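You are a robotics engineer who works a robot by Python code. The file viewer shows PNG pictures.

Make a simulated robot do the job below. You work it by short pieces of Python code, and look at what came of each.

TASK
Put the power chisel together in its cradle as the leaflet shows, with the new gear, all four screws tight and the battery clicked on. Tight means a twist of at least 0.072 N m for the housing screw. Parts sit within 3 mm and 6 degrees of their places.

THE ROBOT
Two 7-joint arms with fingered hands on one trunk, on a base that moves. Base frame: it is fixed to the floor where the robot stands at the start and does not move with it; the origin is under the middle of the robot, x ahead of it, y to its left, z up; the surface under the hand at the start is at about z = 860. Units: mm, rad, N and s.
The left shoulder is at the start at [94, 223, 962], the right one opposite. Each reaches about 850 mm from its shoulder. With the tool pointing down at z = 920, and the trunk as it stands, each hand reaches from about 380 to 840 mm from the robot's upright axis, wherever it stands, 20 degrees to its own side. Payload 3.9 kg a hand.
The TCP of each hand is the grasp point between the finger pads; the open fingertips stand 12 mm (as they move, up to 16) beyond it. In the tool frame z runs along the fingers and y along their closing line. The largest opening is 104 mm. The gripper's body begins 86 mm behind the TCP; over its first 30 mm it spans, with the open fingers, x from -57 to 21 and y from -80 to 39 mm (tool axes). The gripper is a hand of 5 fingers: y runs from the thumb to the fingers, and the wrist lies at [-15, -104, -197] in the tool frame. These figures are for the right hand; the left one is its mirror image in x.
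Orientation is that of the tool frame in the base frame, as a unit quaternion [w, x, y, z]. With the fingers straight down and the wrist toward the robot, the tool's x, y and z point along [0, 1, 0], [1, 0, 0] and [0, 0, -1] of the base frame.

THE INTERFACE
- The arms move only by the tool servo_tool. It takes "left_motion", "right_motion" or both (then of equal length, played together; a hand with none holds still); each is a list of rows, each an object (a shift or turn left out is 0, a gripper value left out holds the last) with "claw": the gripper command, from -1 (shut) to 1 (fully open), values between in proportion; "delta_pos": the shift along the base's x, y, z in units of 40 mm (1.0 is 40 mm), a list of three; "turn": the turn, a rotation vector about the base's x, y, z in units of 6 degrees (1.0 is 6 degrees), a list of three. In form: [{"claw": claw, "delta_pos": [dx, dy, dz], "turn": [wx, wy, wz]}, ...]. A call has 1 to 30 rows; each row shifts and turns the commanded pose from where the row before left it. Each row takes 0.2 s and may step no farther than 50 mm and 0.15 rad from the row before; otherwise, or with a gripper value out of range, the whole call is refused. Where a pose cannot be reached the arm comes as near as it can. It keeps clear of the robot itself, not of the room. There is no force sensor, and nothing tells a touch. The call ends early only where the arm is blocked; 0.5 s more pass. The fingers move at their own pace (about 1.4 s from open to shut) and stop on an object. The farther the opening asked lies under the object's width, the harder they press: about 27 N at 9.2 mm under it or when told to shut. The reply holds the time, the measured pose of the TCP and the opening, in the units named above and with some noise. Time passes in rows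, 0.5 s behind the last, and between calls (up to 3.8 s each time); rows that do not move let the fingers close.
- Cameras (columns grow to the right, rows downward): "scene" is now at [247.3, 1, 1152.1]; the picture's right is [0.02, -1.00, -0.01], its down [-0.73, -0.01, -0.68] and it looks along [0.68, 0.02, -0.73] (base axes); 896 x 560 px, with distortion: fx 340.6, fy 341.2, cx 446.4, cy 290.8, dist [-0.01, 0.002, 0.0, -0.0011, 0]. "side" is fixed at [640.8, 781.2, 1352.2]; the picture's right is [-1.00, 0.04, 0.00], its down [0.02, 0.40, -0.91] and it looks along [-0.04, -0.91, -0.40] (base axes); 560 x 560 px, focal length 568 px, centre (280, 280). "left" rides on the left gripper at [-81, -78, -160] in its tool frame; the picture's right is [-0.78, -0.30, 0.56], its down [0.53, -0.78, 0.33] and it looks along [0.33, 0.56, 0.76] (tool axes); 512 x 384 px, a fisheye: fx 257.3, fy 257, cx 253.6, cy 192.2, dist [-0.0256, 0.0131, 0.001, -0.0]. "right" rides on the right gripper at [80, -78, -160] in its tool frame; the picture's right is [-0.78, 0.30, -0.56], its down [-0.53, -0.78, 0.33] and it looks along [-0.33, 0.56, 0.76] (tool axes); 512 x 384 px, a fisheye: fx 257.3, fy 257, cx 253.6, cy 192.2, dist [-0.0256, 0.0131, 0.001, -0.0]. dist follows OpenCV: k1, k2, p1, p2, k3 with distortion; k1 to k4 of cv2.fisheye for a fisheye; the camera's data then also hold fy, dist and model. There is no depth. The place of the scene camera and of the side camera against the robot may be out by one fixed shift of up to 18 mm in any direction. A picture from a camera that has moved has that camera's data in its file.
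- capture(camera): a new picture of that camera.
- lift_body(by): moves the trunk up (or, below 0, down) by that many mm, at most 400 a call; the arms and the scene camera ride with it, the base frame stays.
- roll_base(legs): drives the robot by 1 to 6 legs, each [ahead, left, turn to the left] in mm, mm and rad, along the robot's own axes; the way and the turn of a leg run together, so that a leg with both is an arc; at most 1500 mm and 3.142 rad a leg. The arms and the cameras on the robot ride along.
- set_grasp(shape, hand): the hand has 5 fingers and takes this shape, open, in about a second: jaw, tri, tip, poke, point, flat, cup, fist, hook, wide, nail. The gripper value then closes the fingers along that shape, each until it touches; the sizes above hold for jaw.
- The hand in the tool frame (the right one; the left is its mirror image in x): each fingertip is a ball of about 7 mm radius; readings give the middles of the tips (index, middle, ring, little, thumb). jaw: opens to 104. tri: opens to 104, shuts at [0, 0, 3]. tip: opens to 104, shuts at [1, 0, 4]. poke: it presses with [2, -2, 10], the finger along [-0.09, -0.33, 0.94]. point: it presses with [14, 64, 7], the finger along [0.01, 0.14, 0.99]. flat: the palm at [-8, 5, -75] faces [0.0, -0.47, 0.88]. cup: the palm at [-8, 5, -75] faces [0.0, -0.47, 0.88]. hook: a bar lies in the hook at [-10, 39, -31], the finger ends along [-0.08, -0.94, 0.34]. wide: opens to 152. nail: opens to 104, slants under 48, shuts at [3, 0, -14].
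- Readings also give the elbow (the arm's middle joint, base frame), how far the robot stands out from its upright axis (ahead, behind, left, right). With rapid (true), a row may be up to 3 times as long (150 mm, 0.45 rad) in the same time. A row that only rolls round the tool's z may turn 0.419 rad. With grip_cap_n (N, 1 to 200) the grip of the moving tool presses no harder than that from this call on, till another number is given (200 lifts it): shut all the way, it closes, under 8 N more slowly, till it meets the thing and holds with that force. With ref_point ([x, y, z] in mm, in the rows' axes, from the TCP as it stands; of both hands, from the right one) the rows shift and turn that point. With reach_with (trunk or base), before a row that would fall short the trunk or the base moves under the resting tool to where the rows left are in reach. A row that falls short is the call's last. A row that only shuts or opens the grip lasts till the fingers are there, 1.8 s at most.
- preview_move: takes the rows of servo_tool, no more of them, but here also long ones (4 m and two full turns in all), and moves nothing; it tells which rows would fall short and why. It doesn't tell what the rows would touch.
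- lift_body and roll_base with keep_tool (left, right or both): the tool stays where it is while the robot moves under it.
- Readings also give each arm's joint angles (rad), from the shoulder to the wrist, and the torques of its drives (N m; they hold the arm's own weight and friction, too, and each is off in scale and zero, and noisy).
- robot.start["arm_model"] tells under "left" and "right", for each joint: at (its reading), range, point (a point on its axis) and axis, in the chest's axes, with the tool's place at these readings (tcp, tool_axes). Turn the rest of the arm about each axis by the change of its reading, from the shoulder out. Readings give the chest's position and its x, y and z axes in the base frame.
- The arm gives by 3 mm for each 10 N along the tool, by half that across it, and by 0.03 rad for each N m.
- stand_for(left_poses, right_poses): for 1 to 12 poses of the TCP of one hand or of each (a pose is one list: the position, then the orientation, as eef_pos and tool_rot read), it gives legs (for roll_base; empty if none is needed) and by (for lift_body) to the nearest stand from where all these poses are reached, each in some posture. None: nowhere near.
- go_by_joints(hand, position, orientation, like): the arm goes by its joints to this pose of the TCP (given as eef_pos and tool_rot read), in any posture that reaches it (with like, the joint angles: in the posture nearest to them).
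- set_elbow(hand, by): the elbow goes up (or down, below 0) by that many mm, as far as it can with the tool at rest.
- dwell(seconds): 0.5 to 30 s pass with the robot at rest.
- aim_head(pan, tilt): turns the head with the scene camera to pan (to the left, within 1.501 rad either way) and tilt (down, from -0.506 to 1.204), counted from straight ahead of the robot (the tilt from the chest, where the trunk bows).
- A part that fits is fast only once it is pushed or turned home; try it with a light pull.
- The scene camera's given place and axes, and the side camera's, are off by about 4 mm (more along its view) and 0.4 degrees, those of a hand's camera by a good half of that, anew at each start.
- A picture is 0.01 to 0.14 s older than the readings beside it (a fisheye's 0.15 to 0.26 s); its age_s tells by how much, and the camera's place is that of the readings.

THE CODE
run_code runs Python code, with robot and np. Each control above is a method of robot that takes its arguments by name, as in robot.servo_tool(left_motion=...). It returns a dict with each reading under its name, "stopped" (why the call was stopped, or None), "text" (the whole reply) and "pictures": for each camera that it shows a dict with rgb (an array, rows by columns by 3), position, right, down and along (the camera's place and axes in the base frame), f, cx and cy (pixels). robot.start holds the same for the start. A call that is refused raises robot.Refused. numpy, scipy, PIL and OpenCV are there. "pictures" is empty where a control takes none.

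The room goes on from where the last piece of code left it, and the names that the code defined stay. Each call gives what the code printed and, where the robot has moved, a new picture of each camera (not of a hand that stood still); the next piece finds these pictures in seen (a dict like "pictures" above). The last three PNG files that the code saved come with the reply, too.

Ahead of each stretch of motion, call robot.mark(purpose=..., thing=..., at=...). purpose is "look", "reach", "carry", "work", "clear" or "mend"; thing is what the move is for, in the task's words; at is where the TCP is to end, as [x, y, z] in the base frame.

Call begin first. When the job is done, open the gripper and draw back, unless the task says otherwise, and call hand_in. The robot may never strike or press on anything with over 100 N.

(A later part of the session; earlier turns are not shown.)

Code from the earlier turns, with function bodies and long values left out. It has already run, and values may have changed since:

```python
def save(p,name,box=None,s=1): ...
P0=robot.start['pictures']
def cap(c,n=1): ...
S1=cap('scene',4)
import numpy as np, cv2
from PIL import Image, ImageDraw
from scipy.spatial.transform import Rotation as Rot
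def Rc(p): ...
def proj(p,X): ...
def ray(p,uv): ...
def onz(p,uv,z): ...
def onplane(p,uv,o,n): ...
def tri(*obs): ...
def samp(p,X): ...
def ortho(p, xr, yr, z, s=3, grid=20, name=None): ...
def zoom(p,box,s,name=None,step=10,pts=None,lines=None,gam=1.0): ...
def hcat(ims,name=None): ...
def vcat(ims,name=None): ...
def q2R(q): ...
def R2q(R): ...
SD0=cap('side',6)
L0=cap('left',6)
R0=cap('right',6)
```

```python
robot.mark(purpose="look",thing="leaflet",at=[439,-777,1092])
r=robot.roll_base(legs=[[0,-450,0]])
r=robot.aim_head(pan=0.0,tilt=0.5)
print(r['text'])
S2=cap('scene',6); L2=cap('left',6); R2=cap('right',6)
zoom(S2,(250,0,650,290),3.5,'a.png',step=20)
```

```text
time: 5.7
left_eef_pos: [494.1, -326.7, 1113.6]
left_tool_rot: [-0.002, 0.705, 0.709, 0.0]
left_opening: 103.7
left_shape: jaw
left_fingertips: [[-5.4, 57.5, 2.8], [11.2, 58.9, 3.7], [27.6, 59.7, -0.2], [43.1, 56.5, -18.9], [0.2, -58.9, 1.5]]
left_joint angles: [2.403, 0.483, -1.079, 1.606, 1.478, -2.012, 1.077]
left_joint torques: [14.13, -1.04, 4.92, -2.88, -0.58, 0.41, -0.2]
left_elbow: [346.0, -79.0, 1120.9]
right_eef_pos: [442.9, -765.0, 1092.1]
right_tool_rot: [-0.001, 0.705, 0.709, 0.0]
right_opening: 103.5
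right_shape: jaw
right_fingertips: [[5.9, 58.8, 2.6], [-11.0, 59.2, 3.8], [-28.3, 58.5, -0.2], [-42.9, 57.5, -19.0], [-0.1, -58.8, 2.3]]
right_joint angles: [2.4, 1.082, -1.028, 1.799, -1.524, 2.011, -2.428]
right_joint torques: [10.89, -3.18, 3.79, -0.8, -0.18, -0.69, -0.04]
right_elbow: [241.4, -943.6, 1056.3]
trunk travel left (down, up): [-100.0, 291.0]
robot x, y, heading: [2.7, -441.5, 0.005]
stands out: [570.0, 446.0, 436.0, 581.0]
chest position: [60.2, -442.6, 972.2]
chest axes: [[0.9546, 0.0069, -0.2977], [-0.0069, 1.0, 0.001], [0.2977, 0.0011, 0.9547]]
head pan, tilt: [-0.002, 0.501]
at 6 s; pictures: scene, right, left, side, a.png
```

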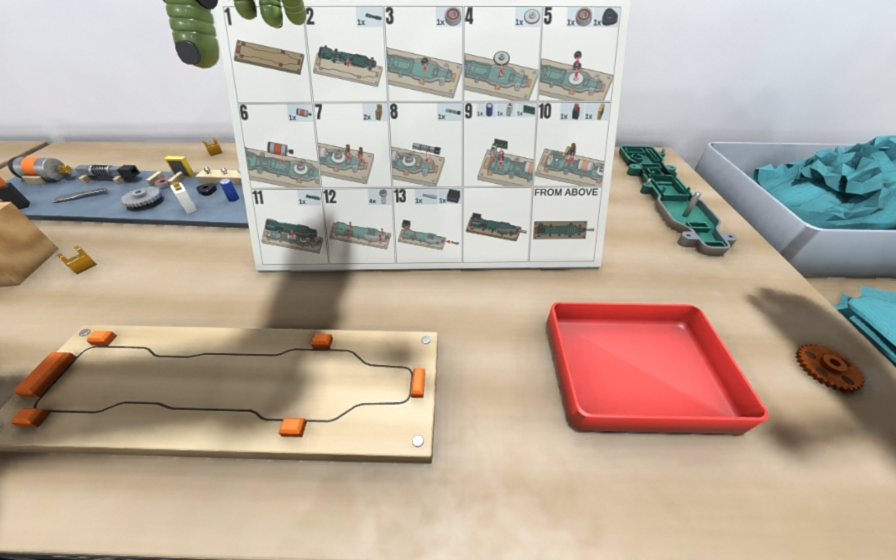

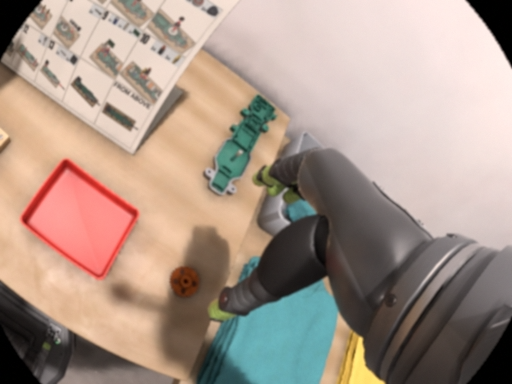

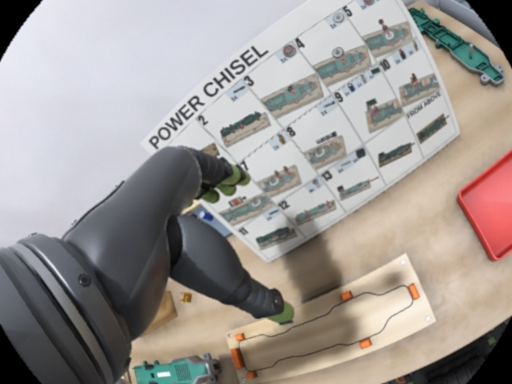

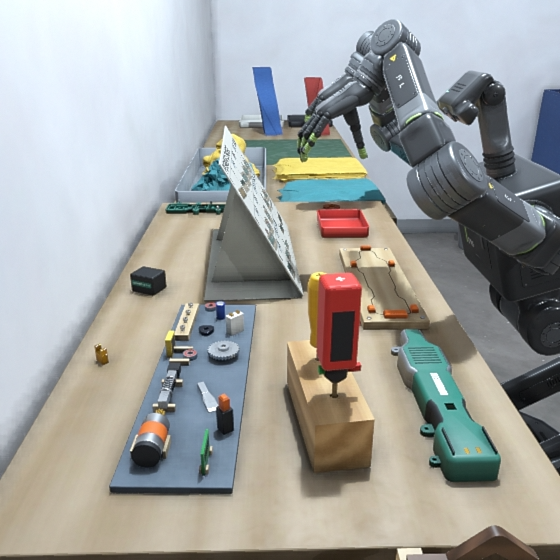

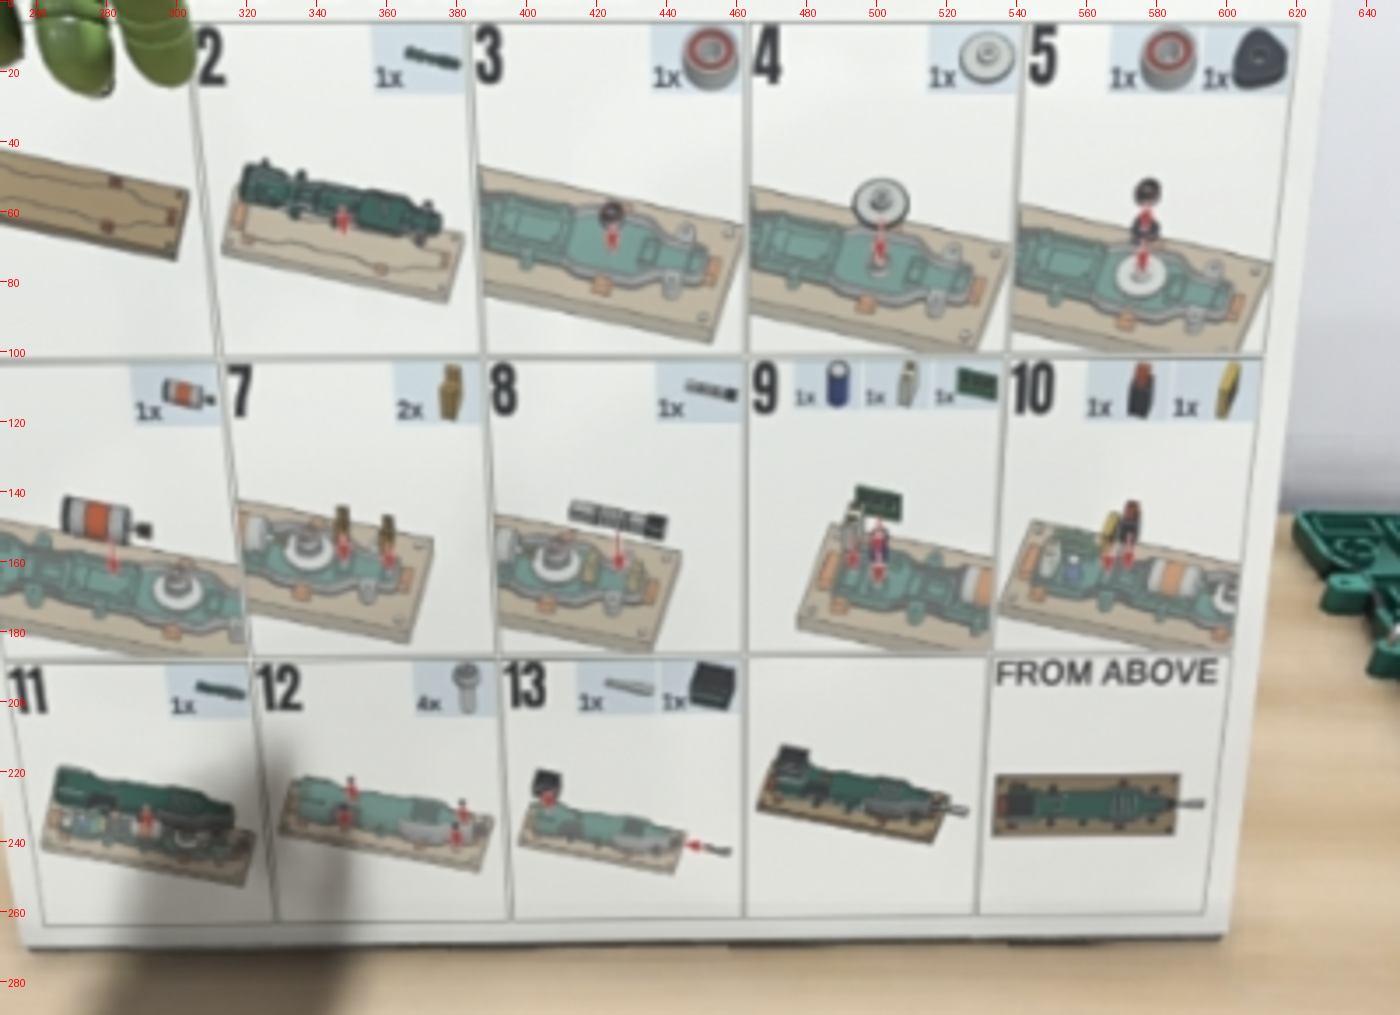

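```python
r=robot.aim_head(pan=0.46,tilt=0.55)
S3=cap('scene',8)
# leaflet plane
A=tri((S2,(256,269)),(L2,(265,261))); B=tri((S2,(600,266)),(L2,(460,136)))
print(A,B)
zoom(S3,(600,0,896,300),4.5,'a.png',step=20)
```

```text
(array([ 569. , -197.2,  861.7]), [[0.2, -0.0], [-0.1, 0.1]]) (array([ 565.8, -623.9,  870.2]), [[-5.3, 0.8], [2.7, -1.9]])
at 7 s; pictures: scene, side, a.png
```

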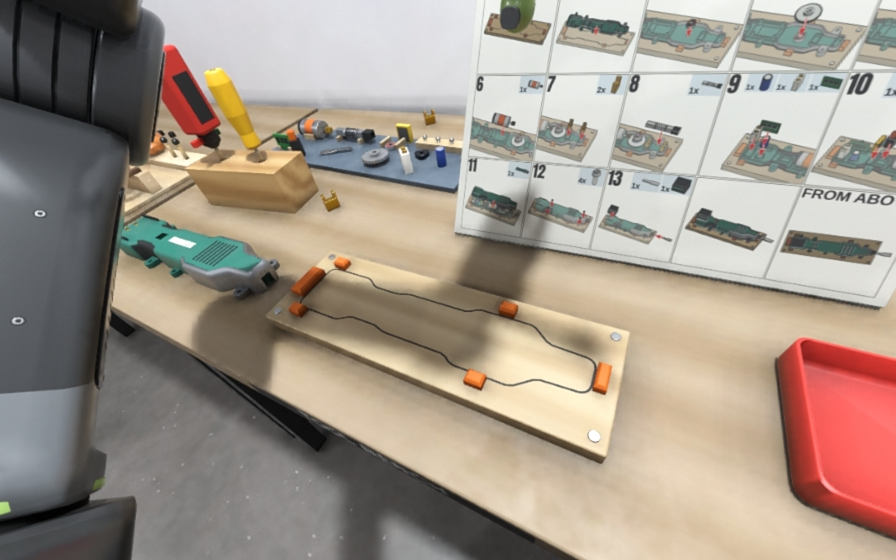

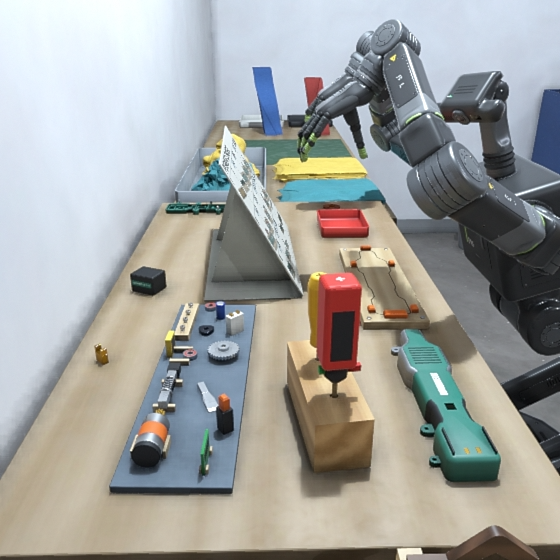

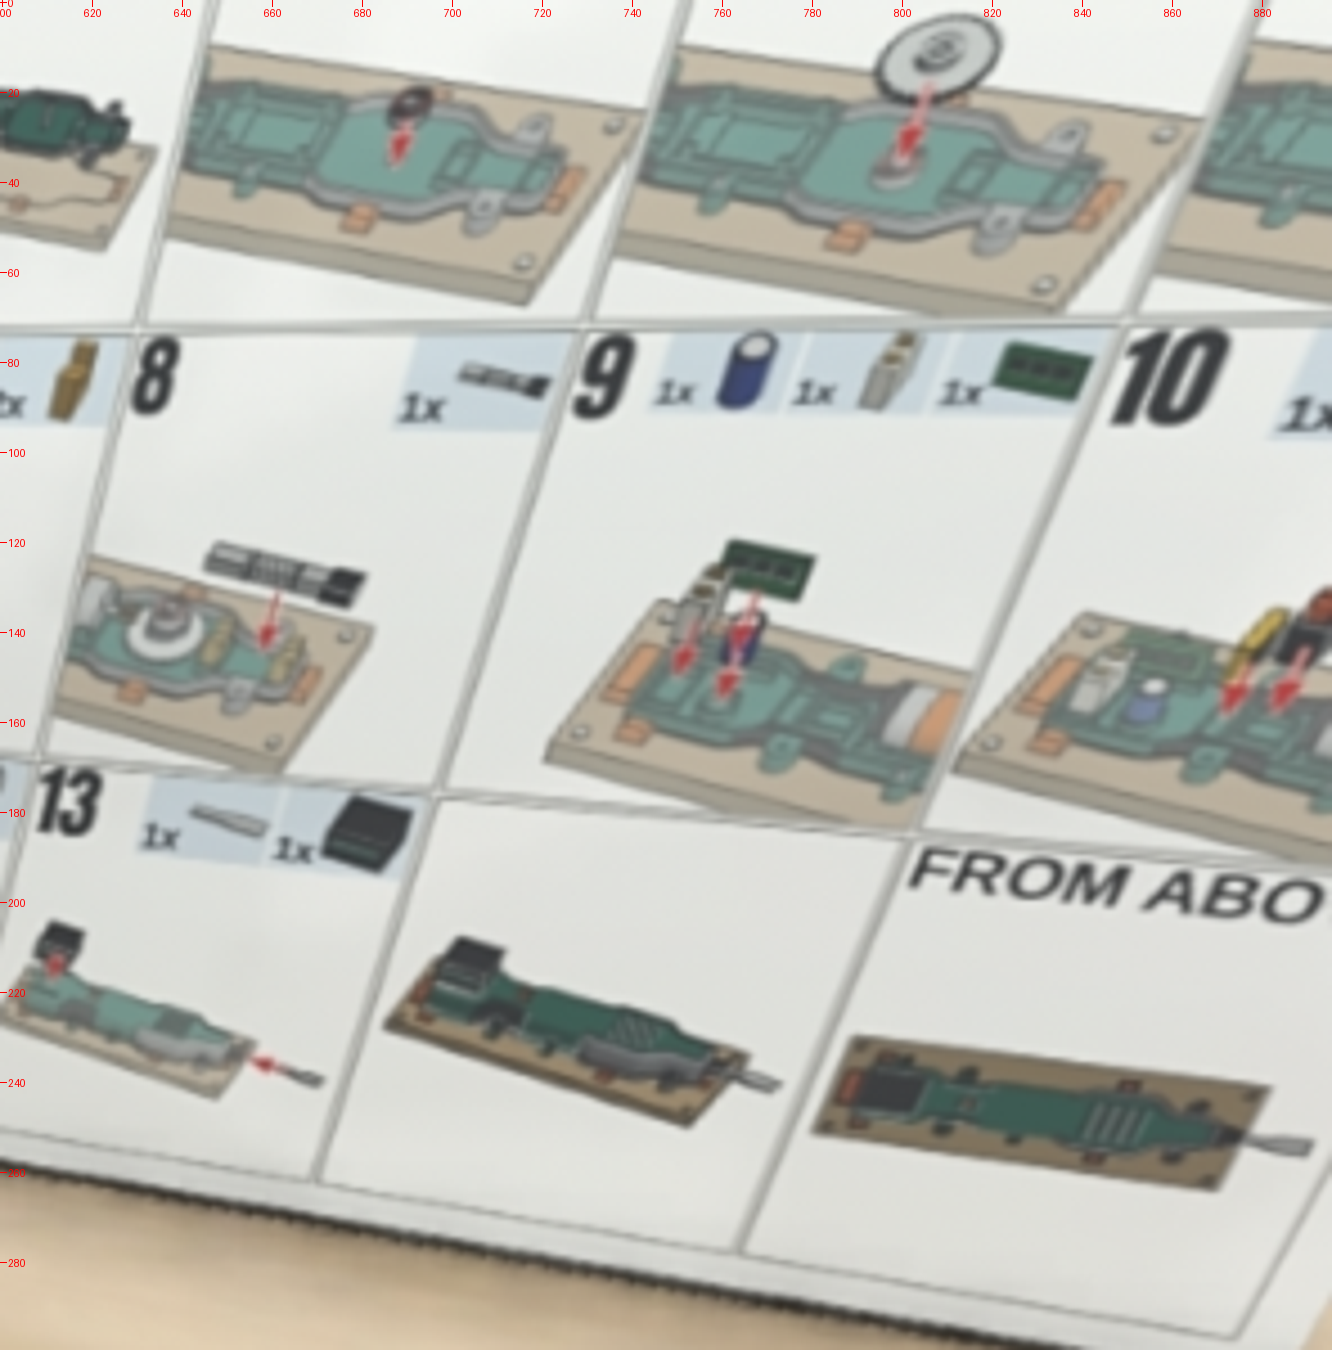

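```python
# homography-based flattening using panel grid corners
def und(p,uv):
    d=ray(p,uv)@Rc(p).T; return d[:2]/d[2]
def flat(p,pix,gridpts,box,s):
    H,_=cv2.findHomography(np.array(gridpts,float),np.array([und(p,u) for u in pix]))
    xs=np.arange(box[0],box[2],1/s); ys=np.arange(box[1],box[3],1/s)
    X,Y=np.meshgrid(xs,ys); q=np.stack([X,Y,np.ones_like(X)],-1)@H.T
    q=q/q[...,2:]; W=p['position']+400*q@Rc(p)
    return Image.fromarray(samp(p,W))
im=flat(S3,[(630,72),(849,71),(697,176),(803,185),(669,262),(763,277)],[(2,1),(4,1),(3,2),(4,2),(3,3),(4,3)],(3,1,5,2),700)
im.save('a.png')
zoom(S2,(600,130,760,270),8,'b.png',step=10,gam=0.7)
zoom(R2,(190,85,300,205),9,'c.png',step=10,gam=0.8)
```

```text
at 7 s; pictures: a.png, b.png, c.png
```

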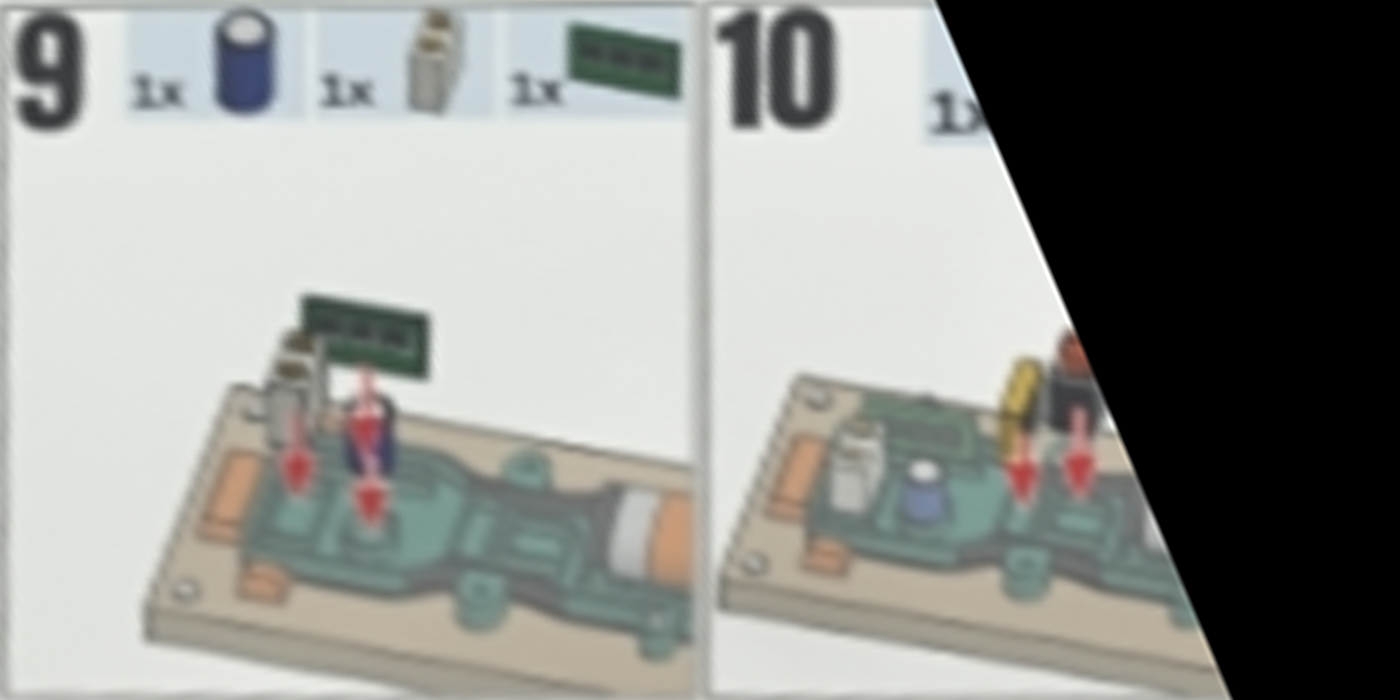

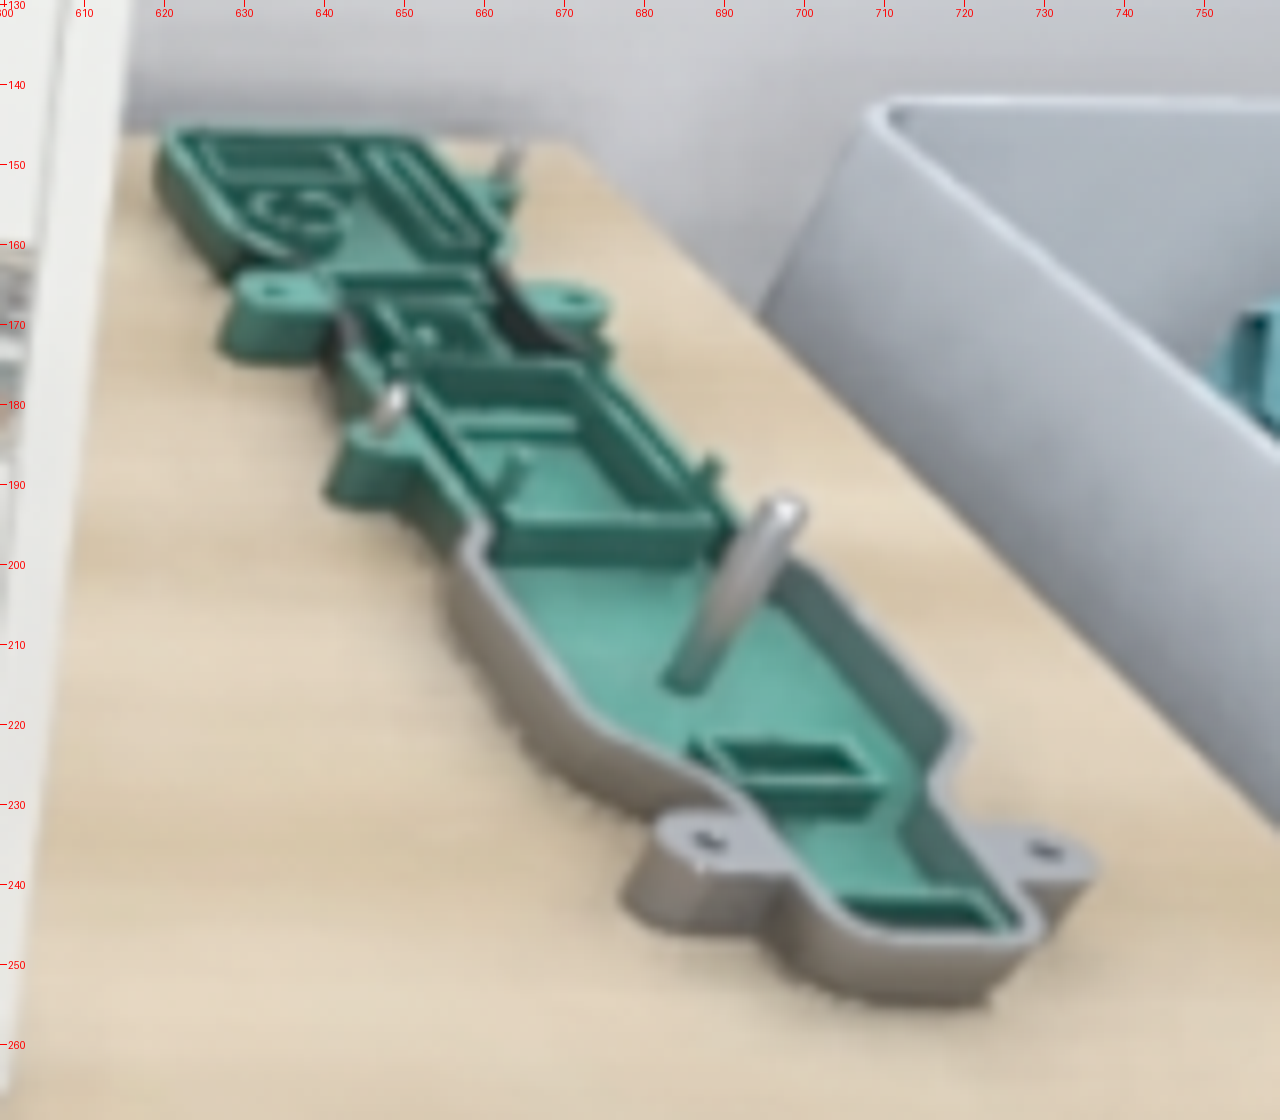

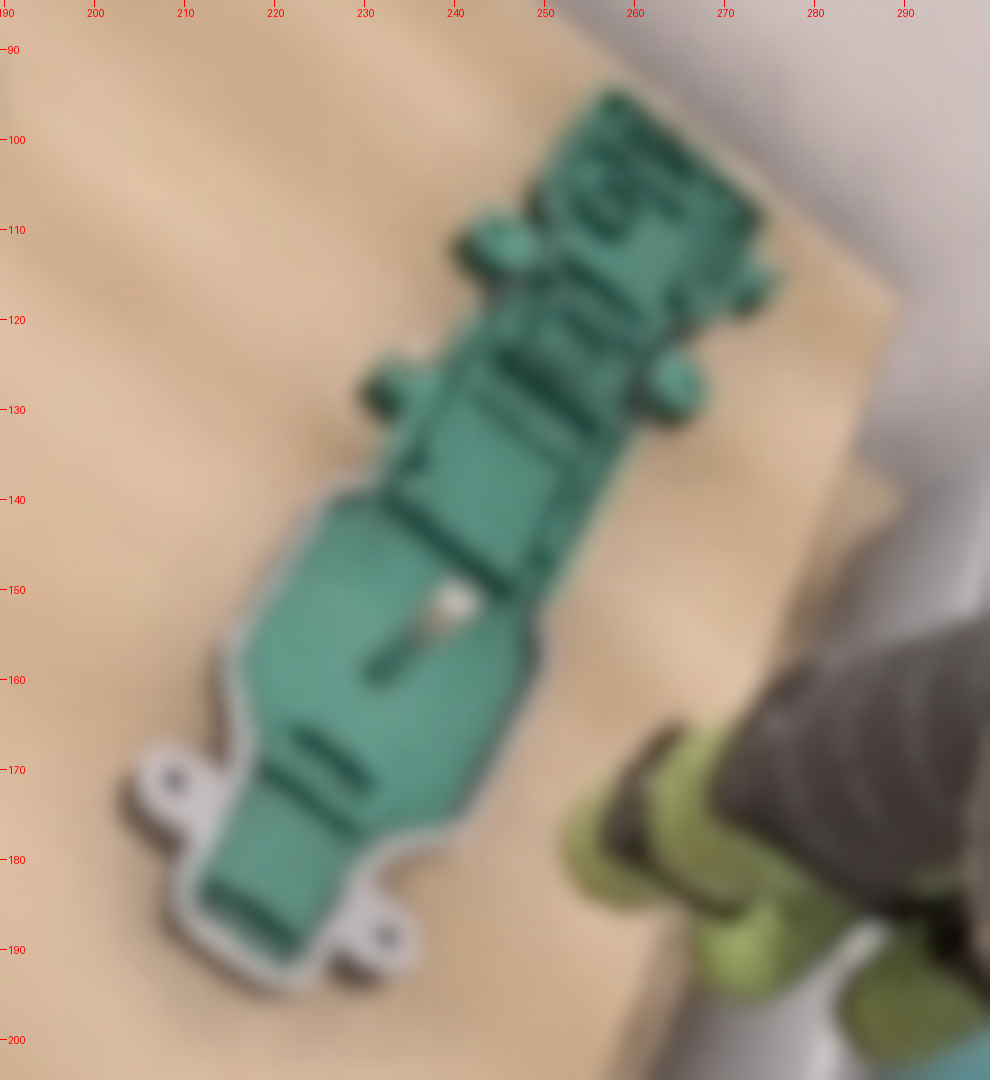

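```python
for n,a,b in [('FL',(688,234.5),(208.8,171.3)),('FR',(730,235.8),(232.5,188.5)),('RL',(633.7,165.8),(245,111.5)),('RR',(671.3,166.8),(264.3,127)),('post',(697.5,193),(240,151.5))]:
    print(n,tri((S2,a),(R2,b)), onz(S2,a,876), onz(R2,b,876))
def Rdown(yaw,tilt=0,roll=0):
    R0=np.array([[0,1,0],[1,0,0],[0,0,-1.]]).T
    return Rot.from_euler('z',yaw,degrees=True).as_matrix()@R0@Rot.from_euler('xy',[tilt,roll],degrees=True).as_matrix()
def pose(p,R): return [float(x) for x in p]+R2q(R)
for yaw in (-90,90):
    for h in ('left','right'):
        try:
            o=robot.stand_for(**{h+'_poses':[pose([750,-790,875],Rdown(yaw)),pose([750,-790,960],Rdown(yaw))]})
            print(h,yaw,o['text'] if 'text' in o else o)
        except Exception as e: print(h,yaw,e)
for yaw in (0,180):
    for h in ('left','right'):
        o=robot.stand_for(**{h+'_poses':[pose([405,-250,890],Rdown(yaw)),pose([405,-250,960],Rdown(yaw))]})
        print(h,yaw,o['text'] if 'text' in o else o)
print(tri((S2,(613,0)),(L2,(395,0))))
print(onz(SD0,(487,290),850))
```

```text
FL (array([ 610.9, -752.8,  888.2]), [[-0.6, -0.8], [-0.0, 0.7]]) [ 625.6  -767.13  876.  ] [ 620.46 -754.46  876.  ]
FR (array([ 607.6, -804.9,  889.4]), [[-1.1, -1.2], [-0.1, 1.1]]) [ 623.18 -823.3   876.  ] [ 618.63 -808.46  876.  ]
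RL (array([ 799.8, -755.7,  887. ]), [[0.6, 0.9], [0.1, -0.8]]) [ 826.03 -769.01  876.  ] [ 810.54 -758.5   876.  ]
RR (array([ 788.1, -810.1,  893.3]), [[-0.1, -0.2], [-0.0, 0.2]]) [ 823.15 -834.55  876.  ] [ 809.02 -815.93  876.  ]
post (array([ 666.6, -779.8,  915.5]), [[-0.3, -0.4], [-0.0, 0.3]]) [ 734.51 -835.76  876.  ] [ 702.71 -790.38  876.  ]
left -90 legs: [[75.0, -150.0, 0.0], [0.0, 0.0, -1.047]]
by: 100.0
right -90 legs: [[225.0, 0.0, 0.0]]
by: 100.0
left 90 legs: [[75.0, -150.0, 0.0], [0.0, 0.0, -1.571]]
by: 100.0
right 90 legs: [[225.0, -75.0, 0.0]]
by: 100.0
left 0 legs: []
by: 0.0
right 0 legs: []
by: 0.0
left 180 legs: []
by: 0.0
right 180 legs: [[75.0, 150.0, 0.0]]
by: 0.0
(array([ 639.8, -580.1, 1114.6]), [[-7.3, 4.1], [3.3, -3.4]])
[ 160.27 -283.36  850.  ]
at 7 s; pictures: scene, side
```

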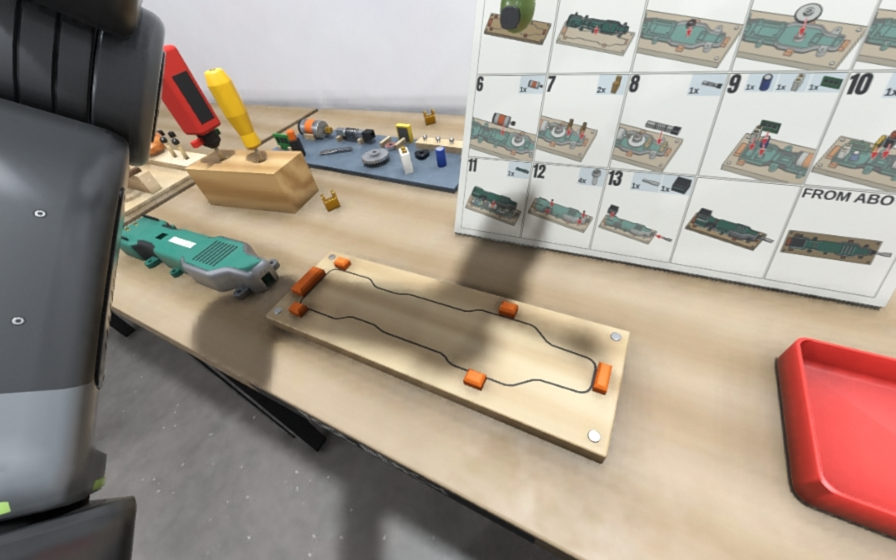

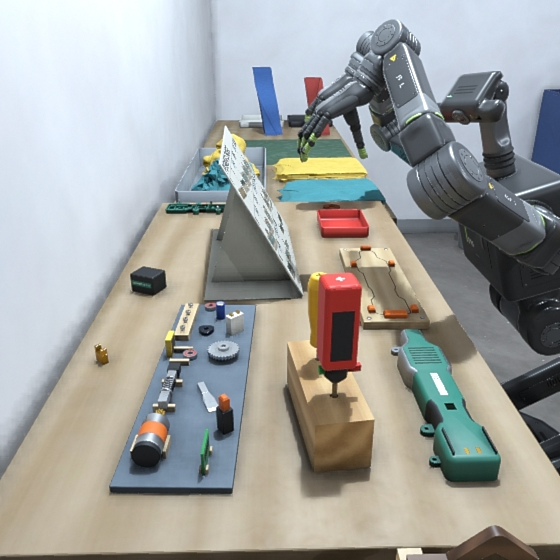

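```python
import pickle
V={'S0':P0['scene'],'S1':S1,'S2':S2,'S3':S3,'L0':L0,'L2':L2,'R0':R0,'R2':R2,'D0':SD0}
for k,p in V.items(): print(k,p['position'],p['along'])
a=ortho(V['S2'],(330,490),(-450,-40),876,s=2.5); b=ortho(V['S3'],(330,490),(-450,-40),876,s=2.5); c=ortho(V['L2'],(330,490),(-450,-40),876,s=2.5)
vcat([a,b,c],'a.png')
a=ortho(V['S0'],(330,490),(-450,-40),876,s=2.5); b=ortho(V['R0'],(330,490),(-450,-40),876,s=2.5); c=ortho(V['D0'],(330,490),(-450,-40),876,s=2.5)
vcat([a,b,c],'b.png')
```

```text
S0 [ 247.3    1.  1152.1] [ 0.68  0.02 -0.73]
S1 [ 246.2  -64.1 1201. ] [ 0.75 -0.56 -0.34]
S2 [ 249.8 -441.2 1153.6] [ 0.69  0.   -0.72]
S3 [ 235.6 -393.8 1152.3] [ 0.57  0.38 -0.73]
L0 [ 415.9   29.5 1273.8] [ 0.55  0.34 -0.76]
L2 [ 417.1 -408.7 1273.7] [ 0.55  0.34 -0.76]
R0 [ 359.7 -247.4 1252.8] [ 0.55 -0.33 -0.76]
R2 [ 363.9 -686.8 1253.2] [ 0.56 -0.33 -0.76]
D0 [ 640.8  781.2 1352.2] [-0.04 -0.91 -0.4 ]
at 7 s; pictures: a.png, b.png
```

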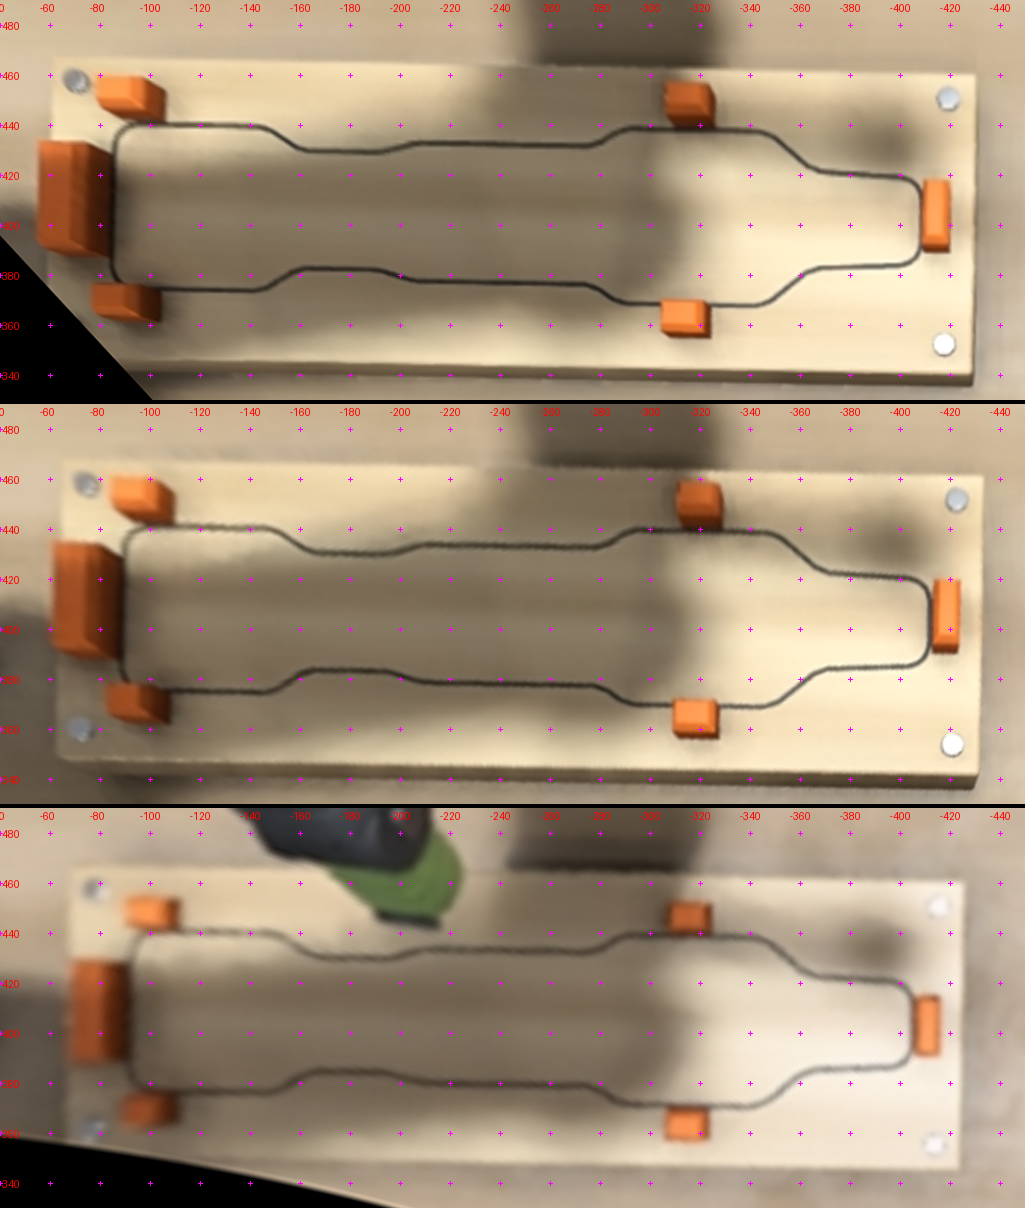

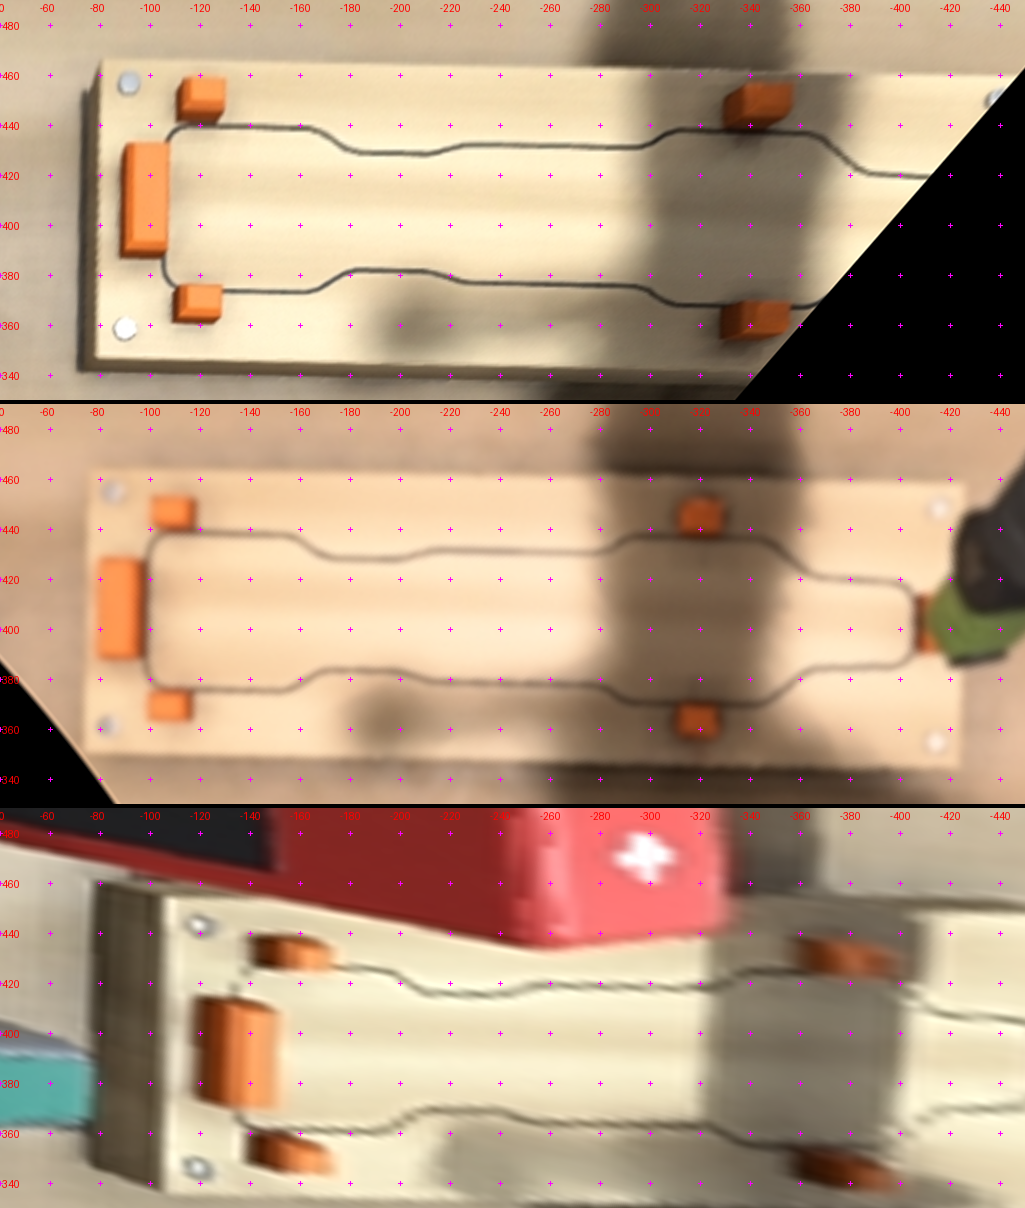

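```python
open('ba.py','w').write('''
from scipy.optimize import least_squares
import scipy.sparse as sp
CAL={c:np.zeros(6) for c in ('scene','left','right','side')}; CAL['shift']=np.zeros(3)
ST={0:np.zeros(3)}; STP={0:np.zeros(2)}
def corr(p,cal=None,st=None):
    cal=cal or CAL; st=st or ST
    c=p['cam']; R=Rc(p); k=cal[c]
    pos=p['position']+k[:3]@R
    U,_,Vt=np.linalg.svd(R); R=U@Vt
    R=Rot.from_rotvec(k[3:]).as_matrix()@R
    if c=='scene': pos=pos+cal['shift']
    if c!='side':
        s=st.get(p['st'],np.zeros(3)); Z=Rot.from_euler('z',s[2]).as_matrix(); o=np.r_[STP.get(p['st'],np.zeros(2)),0]
        pos=Z@(pos-o)+o+np.r_[s[:2],0]; R=R@Z.T
    q=dict(p); q.update(position=pos,right=R[0],down=R[1],along=R[2]); return q
def basis(n):
    n=np.array(n,float); n/=np.linalg.norm(n); a=np.array([0,-1.,0]); a=a-n*(a@n); a/=np.linalg.norm(a); return a,np.cross(a,n)
def patch(p,X,n,h,res):
    a,b=basis(n); t=np.arange(-round(h/res),round(h/res)+1)*res; A,B=np.meshgrid(t,t)
    W=np.asarray(X)+A[...,None]*a+B[...,None]*b
    uv=proj(p,W); H,Wd=p['rgb'].shape[:2]
    ok=(uv[...,0]>0)&(uv[...,0]<Wd-1)&(uv[...,1]>0)&(uv[...,1]<H-1)
    g=np.log(samp(p,W).astype(np.float32).mean(-1)+10)
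    return g,ok
def match(pr,p,X,n,h=14,s=10,res=.5,blur=1.0,hp=5):
    g0,ok0=patch(pr,X,n,h,res); g1,ok1=patch(p,X,n,h+s,res)
    if not ok0.all() or ok1.mean()<.9: return None,0
    f=lambda g: cv2.GaussianBlur(g,(0,0),blur/res)-cv2.GaussianBlur(g,(0,0),hp/res)
    m=cv2.matchTemplate(f(g1),f(g0),cv2.TM_CCOEFF_NORMED); j,i=np.unravel_index(m.argmax(),m.shape)
    if min(i,j)==0 or max(i,j)==m.shape[0]-1: return None,0
    di=.5*(m[j,i-1]-m[j,i+1])/(m[j,i-1]-2*m[j,i]+m[j,i+1]); dj=.5*(m[j-1,i]-m[j+1,i])/(m[j-1,i]-2*m[j,i]+m[j+1,i])
    c=(m.shape[0]-1)/2; a,b=basis(n)
    return proj(p,np.asarray(X)+(i+di-c)*res*a+(j+dj-c)*res*b),float(m[j,i])
PT={}; OB={}; FIX={}; DV={}
def bundle(verbose=True,sig=0.3,viewsig=(0.15,0.0007)):
    cams=['scene','left','right','side']
    obs=[(n,v,np.array(uv,float)) for (n,v),uv in OB.items()]
    cnt={}
    for n,v,uv in obs: cnt[n]=cnt.get(n,0)+1
    names=[n for n in cnt if cnt[n]>=2 and n not in FIX]; obs=[o for o in obs if o[0] in names or o[0] in FIX]
    views=sorted({o[1] for o in obs}); sts=sorted({V[v]['st'] for v in views}-{0})
    ix={n:i for i,n in enumerate(names)}; nb=27+3*len(sts); nv=nb+6*len(views)
    x0=np.r_[np.concatenate([CAL[c] for c in cams]),CAL['shift'],np.concatenate([ST.get(s,np.zeros(3)) for s in sts]+[[]]),np.zeros(6*len(views)),np.concatenate([PT[n] for n in names])]
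    ps=np.r_[[3,3,5,.005,.005,.005],[2,2,2.5,.003,.003,.003]*2,[15,15,15,.005,.005,.005],[10,10,10],[8,8,.008]*len(sts),([viewsig[0]]*3+[viewsig[1]]*3)*len(views)]
    byv={v:[o for o in obs if o[1]==v] for v in views}
    UV={v:np.array([o[2] for o in byv[v]]) for v in views}
    def cams_of(x):
        cal={c:x[6*i:6*i+6] for i,c in enumerate(cams)}; cal['shift']=x[24:27]
        st={0:np.zeros(3)}; st.update({s:x[27+3*i:30+3*i] for i,s in enumerate(sts)})
        return cal,st
    def vres(x,i,v,P):
        cal,st=cams_of(x); cal=dict(cal); c=V[v]['cam']; cal[c]=cal[c]+x[nb+6*i:nb+6*i+6]
        return (proj(corr(V[v],cal,st),P)-UV[v])
    x=x0.copy()
    for it in range(8):
        rows=[];Js=[];out=[]
        for i,v in enumerate(views):
            P=np.array([FIX[o[0]] if o[0] in FIX else x[nv+3*ix[o[0]]:nv+3*ix[o[0]]+3] for o in byv[v]],float)
            r=vres(x,i,v,P); e=np.linalg.norm(r,axis=1); w=np.repeat(1/np.sqrt(1+(e/(2*sig))**2),2)/sig
            J=np.zeros((r.size,len(x))); ci=cams.index(V[v]['cam'])
            ks=list(range(6*ci,6*ci+6))+[24,25,26]+list(range(nb+6*i,nb+6*i+6))
            if V[v]['st'] in sts: k=27+3*sts.index(V[v]['st']); ks+=[k,k+1,k+2]
            for k in ks:
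                y=x.copy(); d=ps[k]*1e-3; y[k]+=d; J[:,k]=((vres(y,i,v,P)-r)/d).ravel()
            for a in range(3):
                d=np.zeros(3); d[a]=.01; dr=(vres(x,i,v,P+d)-r)/.01
                for j,o in enumerate(byv[v]):
                    if o[0] not in FIX: J[2*j:2*j+2,nv+3*ix[o[0]]+a]=dr[j]
            rows.append(r.ravel()*w); Js.append(sp.csr_matrix(J*w[:,None])); out.append((v,e))
        J=sp.vstack(Js); r=np.concatenate(rows); H=(J.T@J).toarray(); g=J.T@r
        H[np.arange(nv),np.arange(nv)]+=1/ps**2; g[:nv]+=x[:nv]/ps**2
        H[np.arange(nv,len(x)),np.arange(nv,len(x))]+=1e-4
        x-=np.linalg.solve(H,g)
    sd=np.sqrt(np.diag(np.linalg.inv(H)))
    cal,st=cams_of(x); CAL.update({k:v.copy() for k,v in cal.items()}); ST.update(st)
    for n in names: PT[n]=x[nv+3*ix[n]:nv+3*ix[n]+3].copy()
    for i,v in enumerate(views): DV[v]=x[nb+6*i:nb+6*i+6].copy()
    global RES,SDP
    RES={(o[0],v):e[j] for v,e in out for j,o in enumerate(byv[v])}
    SDP={n:sd[nv+3*ix[n]:nv+3*ix[n]+3] for n in names}
    if verbose:
        for i,c in enumerate(cams): print(c,CAL[c][:3],np.degrees(CAL[c][3:]),'sd',sd[6*i:6*i+3],np.degrees(sd[6*i+3:6*i+6]))
        print('shift',CAL['shift'],sd[24:27]); print({s:(ST[s]*[1,1,1000]).round(1).tolist() for s in sts})
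        print({v:(len(e),round(float(np.median(e)),2)) for v,e in out})
def C(v):
    p=V[v] if isinstance(v,str) else v
    if isinstance(v,str) and v in DV:
        cal=dict(CAL); cal[p['cam']]=cal[p['cam']]+DV[v]; return corr(p,cal)
    return corr(p)
def automatch(n,X,nrm,ref,views,thr=.8,**kw):
    pr=C(ref); got={}
    for v in views:
        if v==ref: continue
        uv,sc=match(pr,C(v),X,nrm,**kw)
        if uv is not None and sc>thr: got[v]=uv
    if got:
        for k in [k for k in OB if k[0]==n]: del OB[k]
        PT[n]=np.array(X,float); OB[(n,ref)]=proj(pr,np.array(X,float))
        for v,uv in got.items(): OB[(n,v)]=uv
    return list(got)
''')
exec(open('ba.py').read())
for k,p in V.items():
    p['cam']={'S':'scene','L':'left','R':'right','D':'side'}[k[0]]; p['st']=0 if k[1] in '01' else 1
STP[1]=np.array([2.7,-441.5])
# seed points by hand
def seed(n,**o):
    for v,uv in o.items(): OB[(n,v)]=np.array(uv,float)
    PT[n]=tri(*[(C(v),uv) for v,uv in o.items()])[0]
def op(v,x,y,z=876): return proj(V[v],np.array([x,y,z],float))
def oo(v,u,w,row): return op(v,490-(w-404*row)/2.5,-40-u/2.5)
seed('cA',S2=oo('S2',76,80,0),S3=oo('S3',86,484,1),L2=oo('L2',95,889,2),S0=oo('S0',128,83,0),R0=oo('R0',112,491,1),D0=oo('D0',200,925,2))
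seed('cB',S3=oo('S3',80,728,1),L2=oo('L2',92,1127,2),S0=oo('S0',124,328,0),R0=oo('R0',107,724,1),D0=oo('D0',197,1168,2))
seed('cC',S2=oo('S2',948,98,0),S3=oo('S3',956,499,1),L2=oo('L2',938,906,2),R0=oo('R0',939,508,1),S1=(547,439))
seed('cD',S2=oo('S2',944,344,0),S3=oo('S3',952,744,1),L2=oo('L2',934,1144,2),R0=oo('R0',936,742,1),S1=(610,498))
seed('FL',S2=(688,234.5),R2=(208.8,171.3)); seed('FR',S2=(730,235.8),R2=(232.5,188.5))
seed('g1',S2=(463,101),S3=(730,72)); seed('g2',S2=(386.5,101),S3=(630,72)); seed('g3',S2=(462,186),S3=(697,176)); seed('g4',S2=(395,262),S3=(595,249))
bundle(sig=.7)
for n in PT: print(n,PT[n],SDP[n])
print({k:round(v,1) for k,v in RES.items() if v>1})
```

```text
scene [-0.82 -0.05  2.35] [-0.01 -0.09  0.08] sd [1.51 2.47 2.04] [0.22 0.17 0.13]
left [1.31 0.69 1.06] [ 0.01 -0.07  0.05] sd [1.79 1.69 1.99] [0.16 0.16 0.16]
right [ 1.1  -0.93 -2.35] [-0.02 -0.   -0.01] sd [1.76 1.75 1.98] [0.16 0.16 0.15]
side [-5.01 14.54 -1.07] [ 0.09  0.03 -0.02] sd [ 5.69  5.89 12.23] [0.27 0.27 0.28]
shift [ 6.    4.07 -8.95] [2.82 2.49 3.64]
{1: [-1.1, 0.4, -1.4]}
{'D0': (2, 0.05), 'L2': (4, 0.14), 'R0': (4, 0.3), 'R2': (2, 0.08), 'S0': (2, 0.06), 'S1': (2, 0.22), 'S2': (9, 0.14), 'S3': (8, 0.22)}
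cA [455.66 -83.02 877.16] [2.06 1.86 4.06]
cB [361.69 -81.33 877.49] [1.88 1.82 4.07]
cC [ 448.95 -416.11  877.56] [2.15 3.39 4.3 ]
cD [ 354.63 -414.42  878.12] [2.07 3.37 4.24]
FL [ 622.92 -755.55  872.71] [4.8  6.35 4.82]
FR [ 620.69 -810.48  872.78] [5.01 6.95 4.96]
g1 [ 657.33 -452.8  1021.76] [10.17  3.96  4.34]
g2 [ 649.09 -371.72 1024.13] [9.79 3.33 4.2 ]
g3 [ 608.47 -452.85  948.27] [9.04 3.92 5.9 ]
g4 [ 529.67 -380.91  903.24] [6.73 3.26 6.54]
{}
at 7 s; pictures: none, as the robot has not moved
```

```python
for k in [k for k in OB if k[0][0]=='g']: del OB[k]
nL=np.array([-np.cos(np.radians(25)),0,np.sin(np.radians(25))]); oL=np.array([563,-400,860.])
def leafpts(s,thr):
    i=0
    for v in range(20,260,24):
        for u in range(250,600,26):
            X=onplane(C('S2'),(u,v),oL,nL); i+=1
            g,_=patch(C('S2'),X,nL,14,.5)
            gy,gx=np.gradient(cv2.GaussianBlur(g,(0,0),2)); ev=np.linalg.eigvalsh([[(gx*gx).mean(),(gx*gy).mean()],[(gx*gy).mean(),(gy*gy).mean()]])
            if ev[0]<1.5e-4: continue
            automatch('lf%d'%i,X,nL,'S2',['S0','S1','S3','L2','R0','R2','L0'],thr=thr,h=16,s=s,blur=1.5,hp=7)
leafpts(12,.85); bundle(sig=.4)
P=np.array([PT[n] for n in SDP if n.startswith('lf') and SDP[n][0]<5]); c=np.median(P,0)
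for it in range(3):
    nL=np.linalg.svd(P-P.mean(0))[2][2]; nL*=np.sign(nL[2]); oL=P.mean(0); d=(P-oL)@nL; P=P[abs(d)<2.5*d.std()]
print(oL,nL,d.std(),len(P))
leafpts(5,.87)
for i,(x,y) in enumerate([(437,-100),(378,-100),(432,-162),(380,-160),(436,-288),(374,-288),(432,-352),(375,-352),(418,-400),(388,-400)]):
    automatch('co%d'%i,[x,y,877],[0,0,1],'S3',['S0','S1','S2','L2','R0'],thr=.85,h=10,s=4)
for n in ['cA','cB','cC','cD']: print(n,automatch(n+'2',PT[n],[0,0,1],'S3',['S0','S1','S2','L2','R0'],thr=.75,h=7,s=3))
bundle(sig=.25)
bad=[k for k,v in RES.items() if v>0.9]; print(len(bad),len(RES))
for k in bad: del OB[k]
bundle(sig=.2)
for n in ['cA','cB','cC','cD','FL','FR']+['co%d'%i for i in range(10)]:
    if n in SDP: print(n,PT[n],SDP[n])
```

```text
scene [-1.   -0.97  0.81] [-0.2   0.    0.11] sd [0.71 1.74 1.15] [0.08 0.08 0.06]
left [1.59 0.75 1.88] [ 0.09 -0.15  0.05] sd [1.69 1.52 1.73] [0.11 0.1  0.08]
right [ 1.4  -1.07 -3.27] [-0.09  0.02  0.04] sd [1.62 1.62 1.7 ] [0.11 0.1  0.09]
side [-4.76 14.38 -1.38] [ 0.09  0.03 -0.03] sd [ 5.35  5.52 10.01] [0.27 0.27 0.27]
shift [  5.34   3.39 -11.39] [2.39 1.86 2.4 ]
{1: [-0.3, 0.1, 0.0]}
{'D0': (2, 0.02), 'L0': (8, 0.09), 'L2': (70, 0.1), 'R0': (38, 0.13), 'R2': (32, 0.13), 'S0': (26, 0.09), 'S1': (44, 0.08), 'S2': (88, 0.12), 'S3': (64, 0.09)}
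[ 633.32 -405.56  983.91] [-0.87 -0.02  0.5 ] 0.613525240163371 80
cA ['S2', 'L2']
cB []
cC ['S1', 'S2']
cD ['S2', 'R0']
scene [-1.19 -1.74  0.37] [-0.22 -0.02  0.11] sd [0.56 1.12 0.95] [0.06 0.07 0.06]
left [1.51 0.92 1.9 ] [ 0.06 -0.25  0.03] sd [1.66 1.47 1.71] [0.09 0.07 0.07]
right [ 1.54 -1.18 -3.15] [-0.05  0.06  0.05] sd [1.59 1.58 1.68] [0.08 0.07 0.08]
side [-4.54 13.9  -0.64] [ 0.09  0.03 -0.04] sd [5.18 5.4  8.36] [0.27 0.27 0.24]
shift [  5.07   2.79 -12.24] [2.24 1.74 1.99]
{1: [-0.2, 0.5, 0.5]}
{'D0': (2, 0.02), 'L0': (14, 0.07), 'L2': (90, 0.09), 'R0': (54, 0.13), 'R2': (42, 0.1), 'S0': (55, 0.06), 'S1': (77, 0.09), 'S2': (112, 0.13), 'S3': (83, 0.08)}
3 529
scene [-1.19 -1.9   0.28] [-0.22 -0.03  0.11] sd [0.54 1.07 0.93] [0.06 0.07 0.06]
left [1.49 0.9  1.9 ] [ 0.06 -0.26  0.03] sd [1.65 1.46 1.7 ] [0.09 0.06 0.07]
right [ 1.52 -1.18 -3.14] [-0.05  0.06  0.04] sd [1.58 1.57 1.67] [0.08 0.07 0.08]
side [-4.49 13.82 -0.52] [ 0.09  0.02 -0.05] sd [5.13 5.37 7.81] [0.27 0.27 0.22]
shift [  5.04   2.8  -12.39] [2.23 1.73 1.95]
{1: [-0.2, 0.6, 0.5]}
{'D0': (2, 0.02), 'L0': (14, 0.07), 'L2': (90, 0.08), 'R0': (52, 0.13), 'R2': (42, 0.1), 'S0': (55, 0.05), 'S1': (76, 0.09), 'S2': (112, 0.13), 'S3': (83, 0.08)}
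cA [455.12 -83.21 878.01] [1.65 1.46 3.22]
cB [361.31 -81.63 878.06] [1.56 1.46 3.23]
cC [ 448.81 -415.65  878.6 ] [1.65 2.63 3.22]
cD [ 354.93 -414.2   879.04] [1.59 2.62 3.23]
FL [ 622.99 -753.01  874.67] [2.51 4.84 3.3 ]
FR [ 621.01 -807.76  874.64] [2.53 5.22 3.31]
co0 [ 434.78 -102.88  880.01] [1.68 1.71 3.3 ]
co1 [ 376.01 -103.6   879.79] [1.95 3.46 4.08]
co2 [ 431.55 -162.79  877.66] [1.59 1.5  3.22]
co3 [ 379.8  -160.43  877.55] [1.54 1.5  3.22]
co4 [ 435.17 -288.14  878.27] [1.6  1.94 3.22]
co5 [ 373.64 -288.43  877.56] [1.55 1.94 3.22]
co6 [ 431.63 -352.03  877.64] [1.6  2.27 3.22]
co7 [ 374.63 -352.09  878.37] [1.56 2.27 3.23]
co8 [ 417.17 -399.74  878.73] [1.62 2.54 3.26]
co9 [ 387.39 -399.76  878.67] [1.57 2.54 3.23]
at 7 s; pictures: none, as the robot has not moved
```

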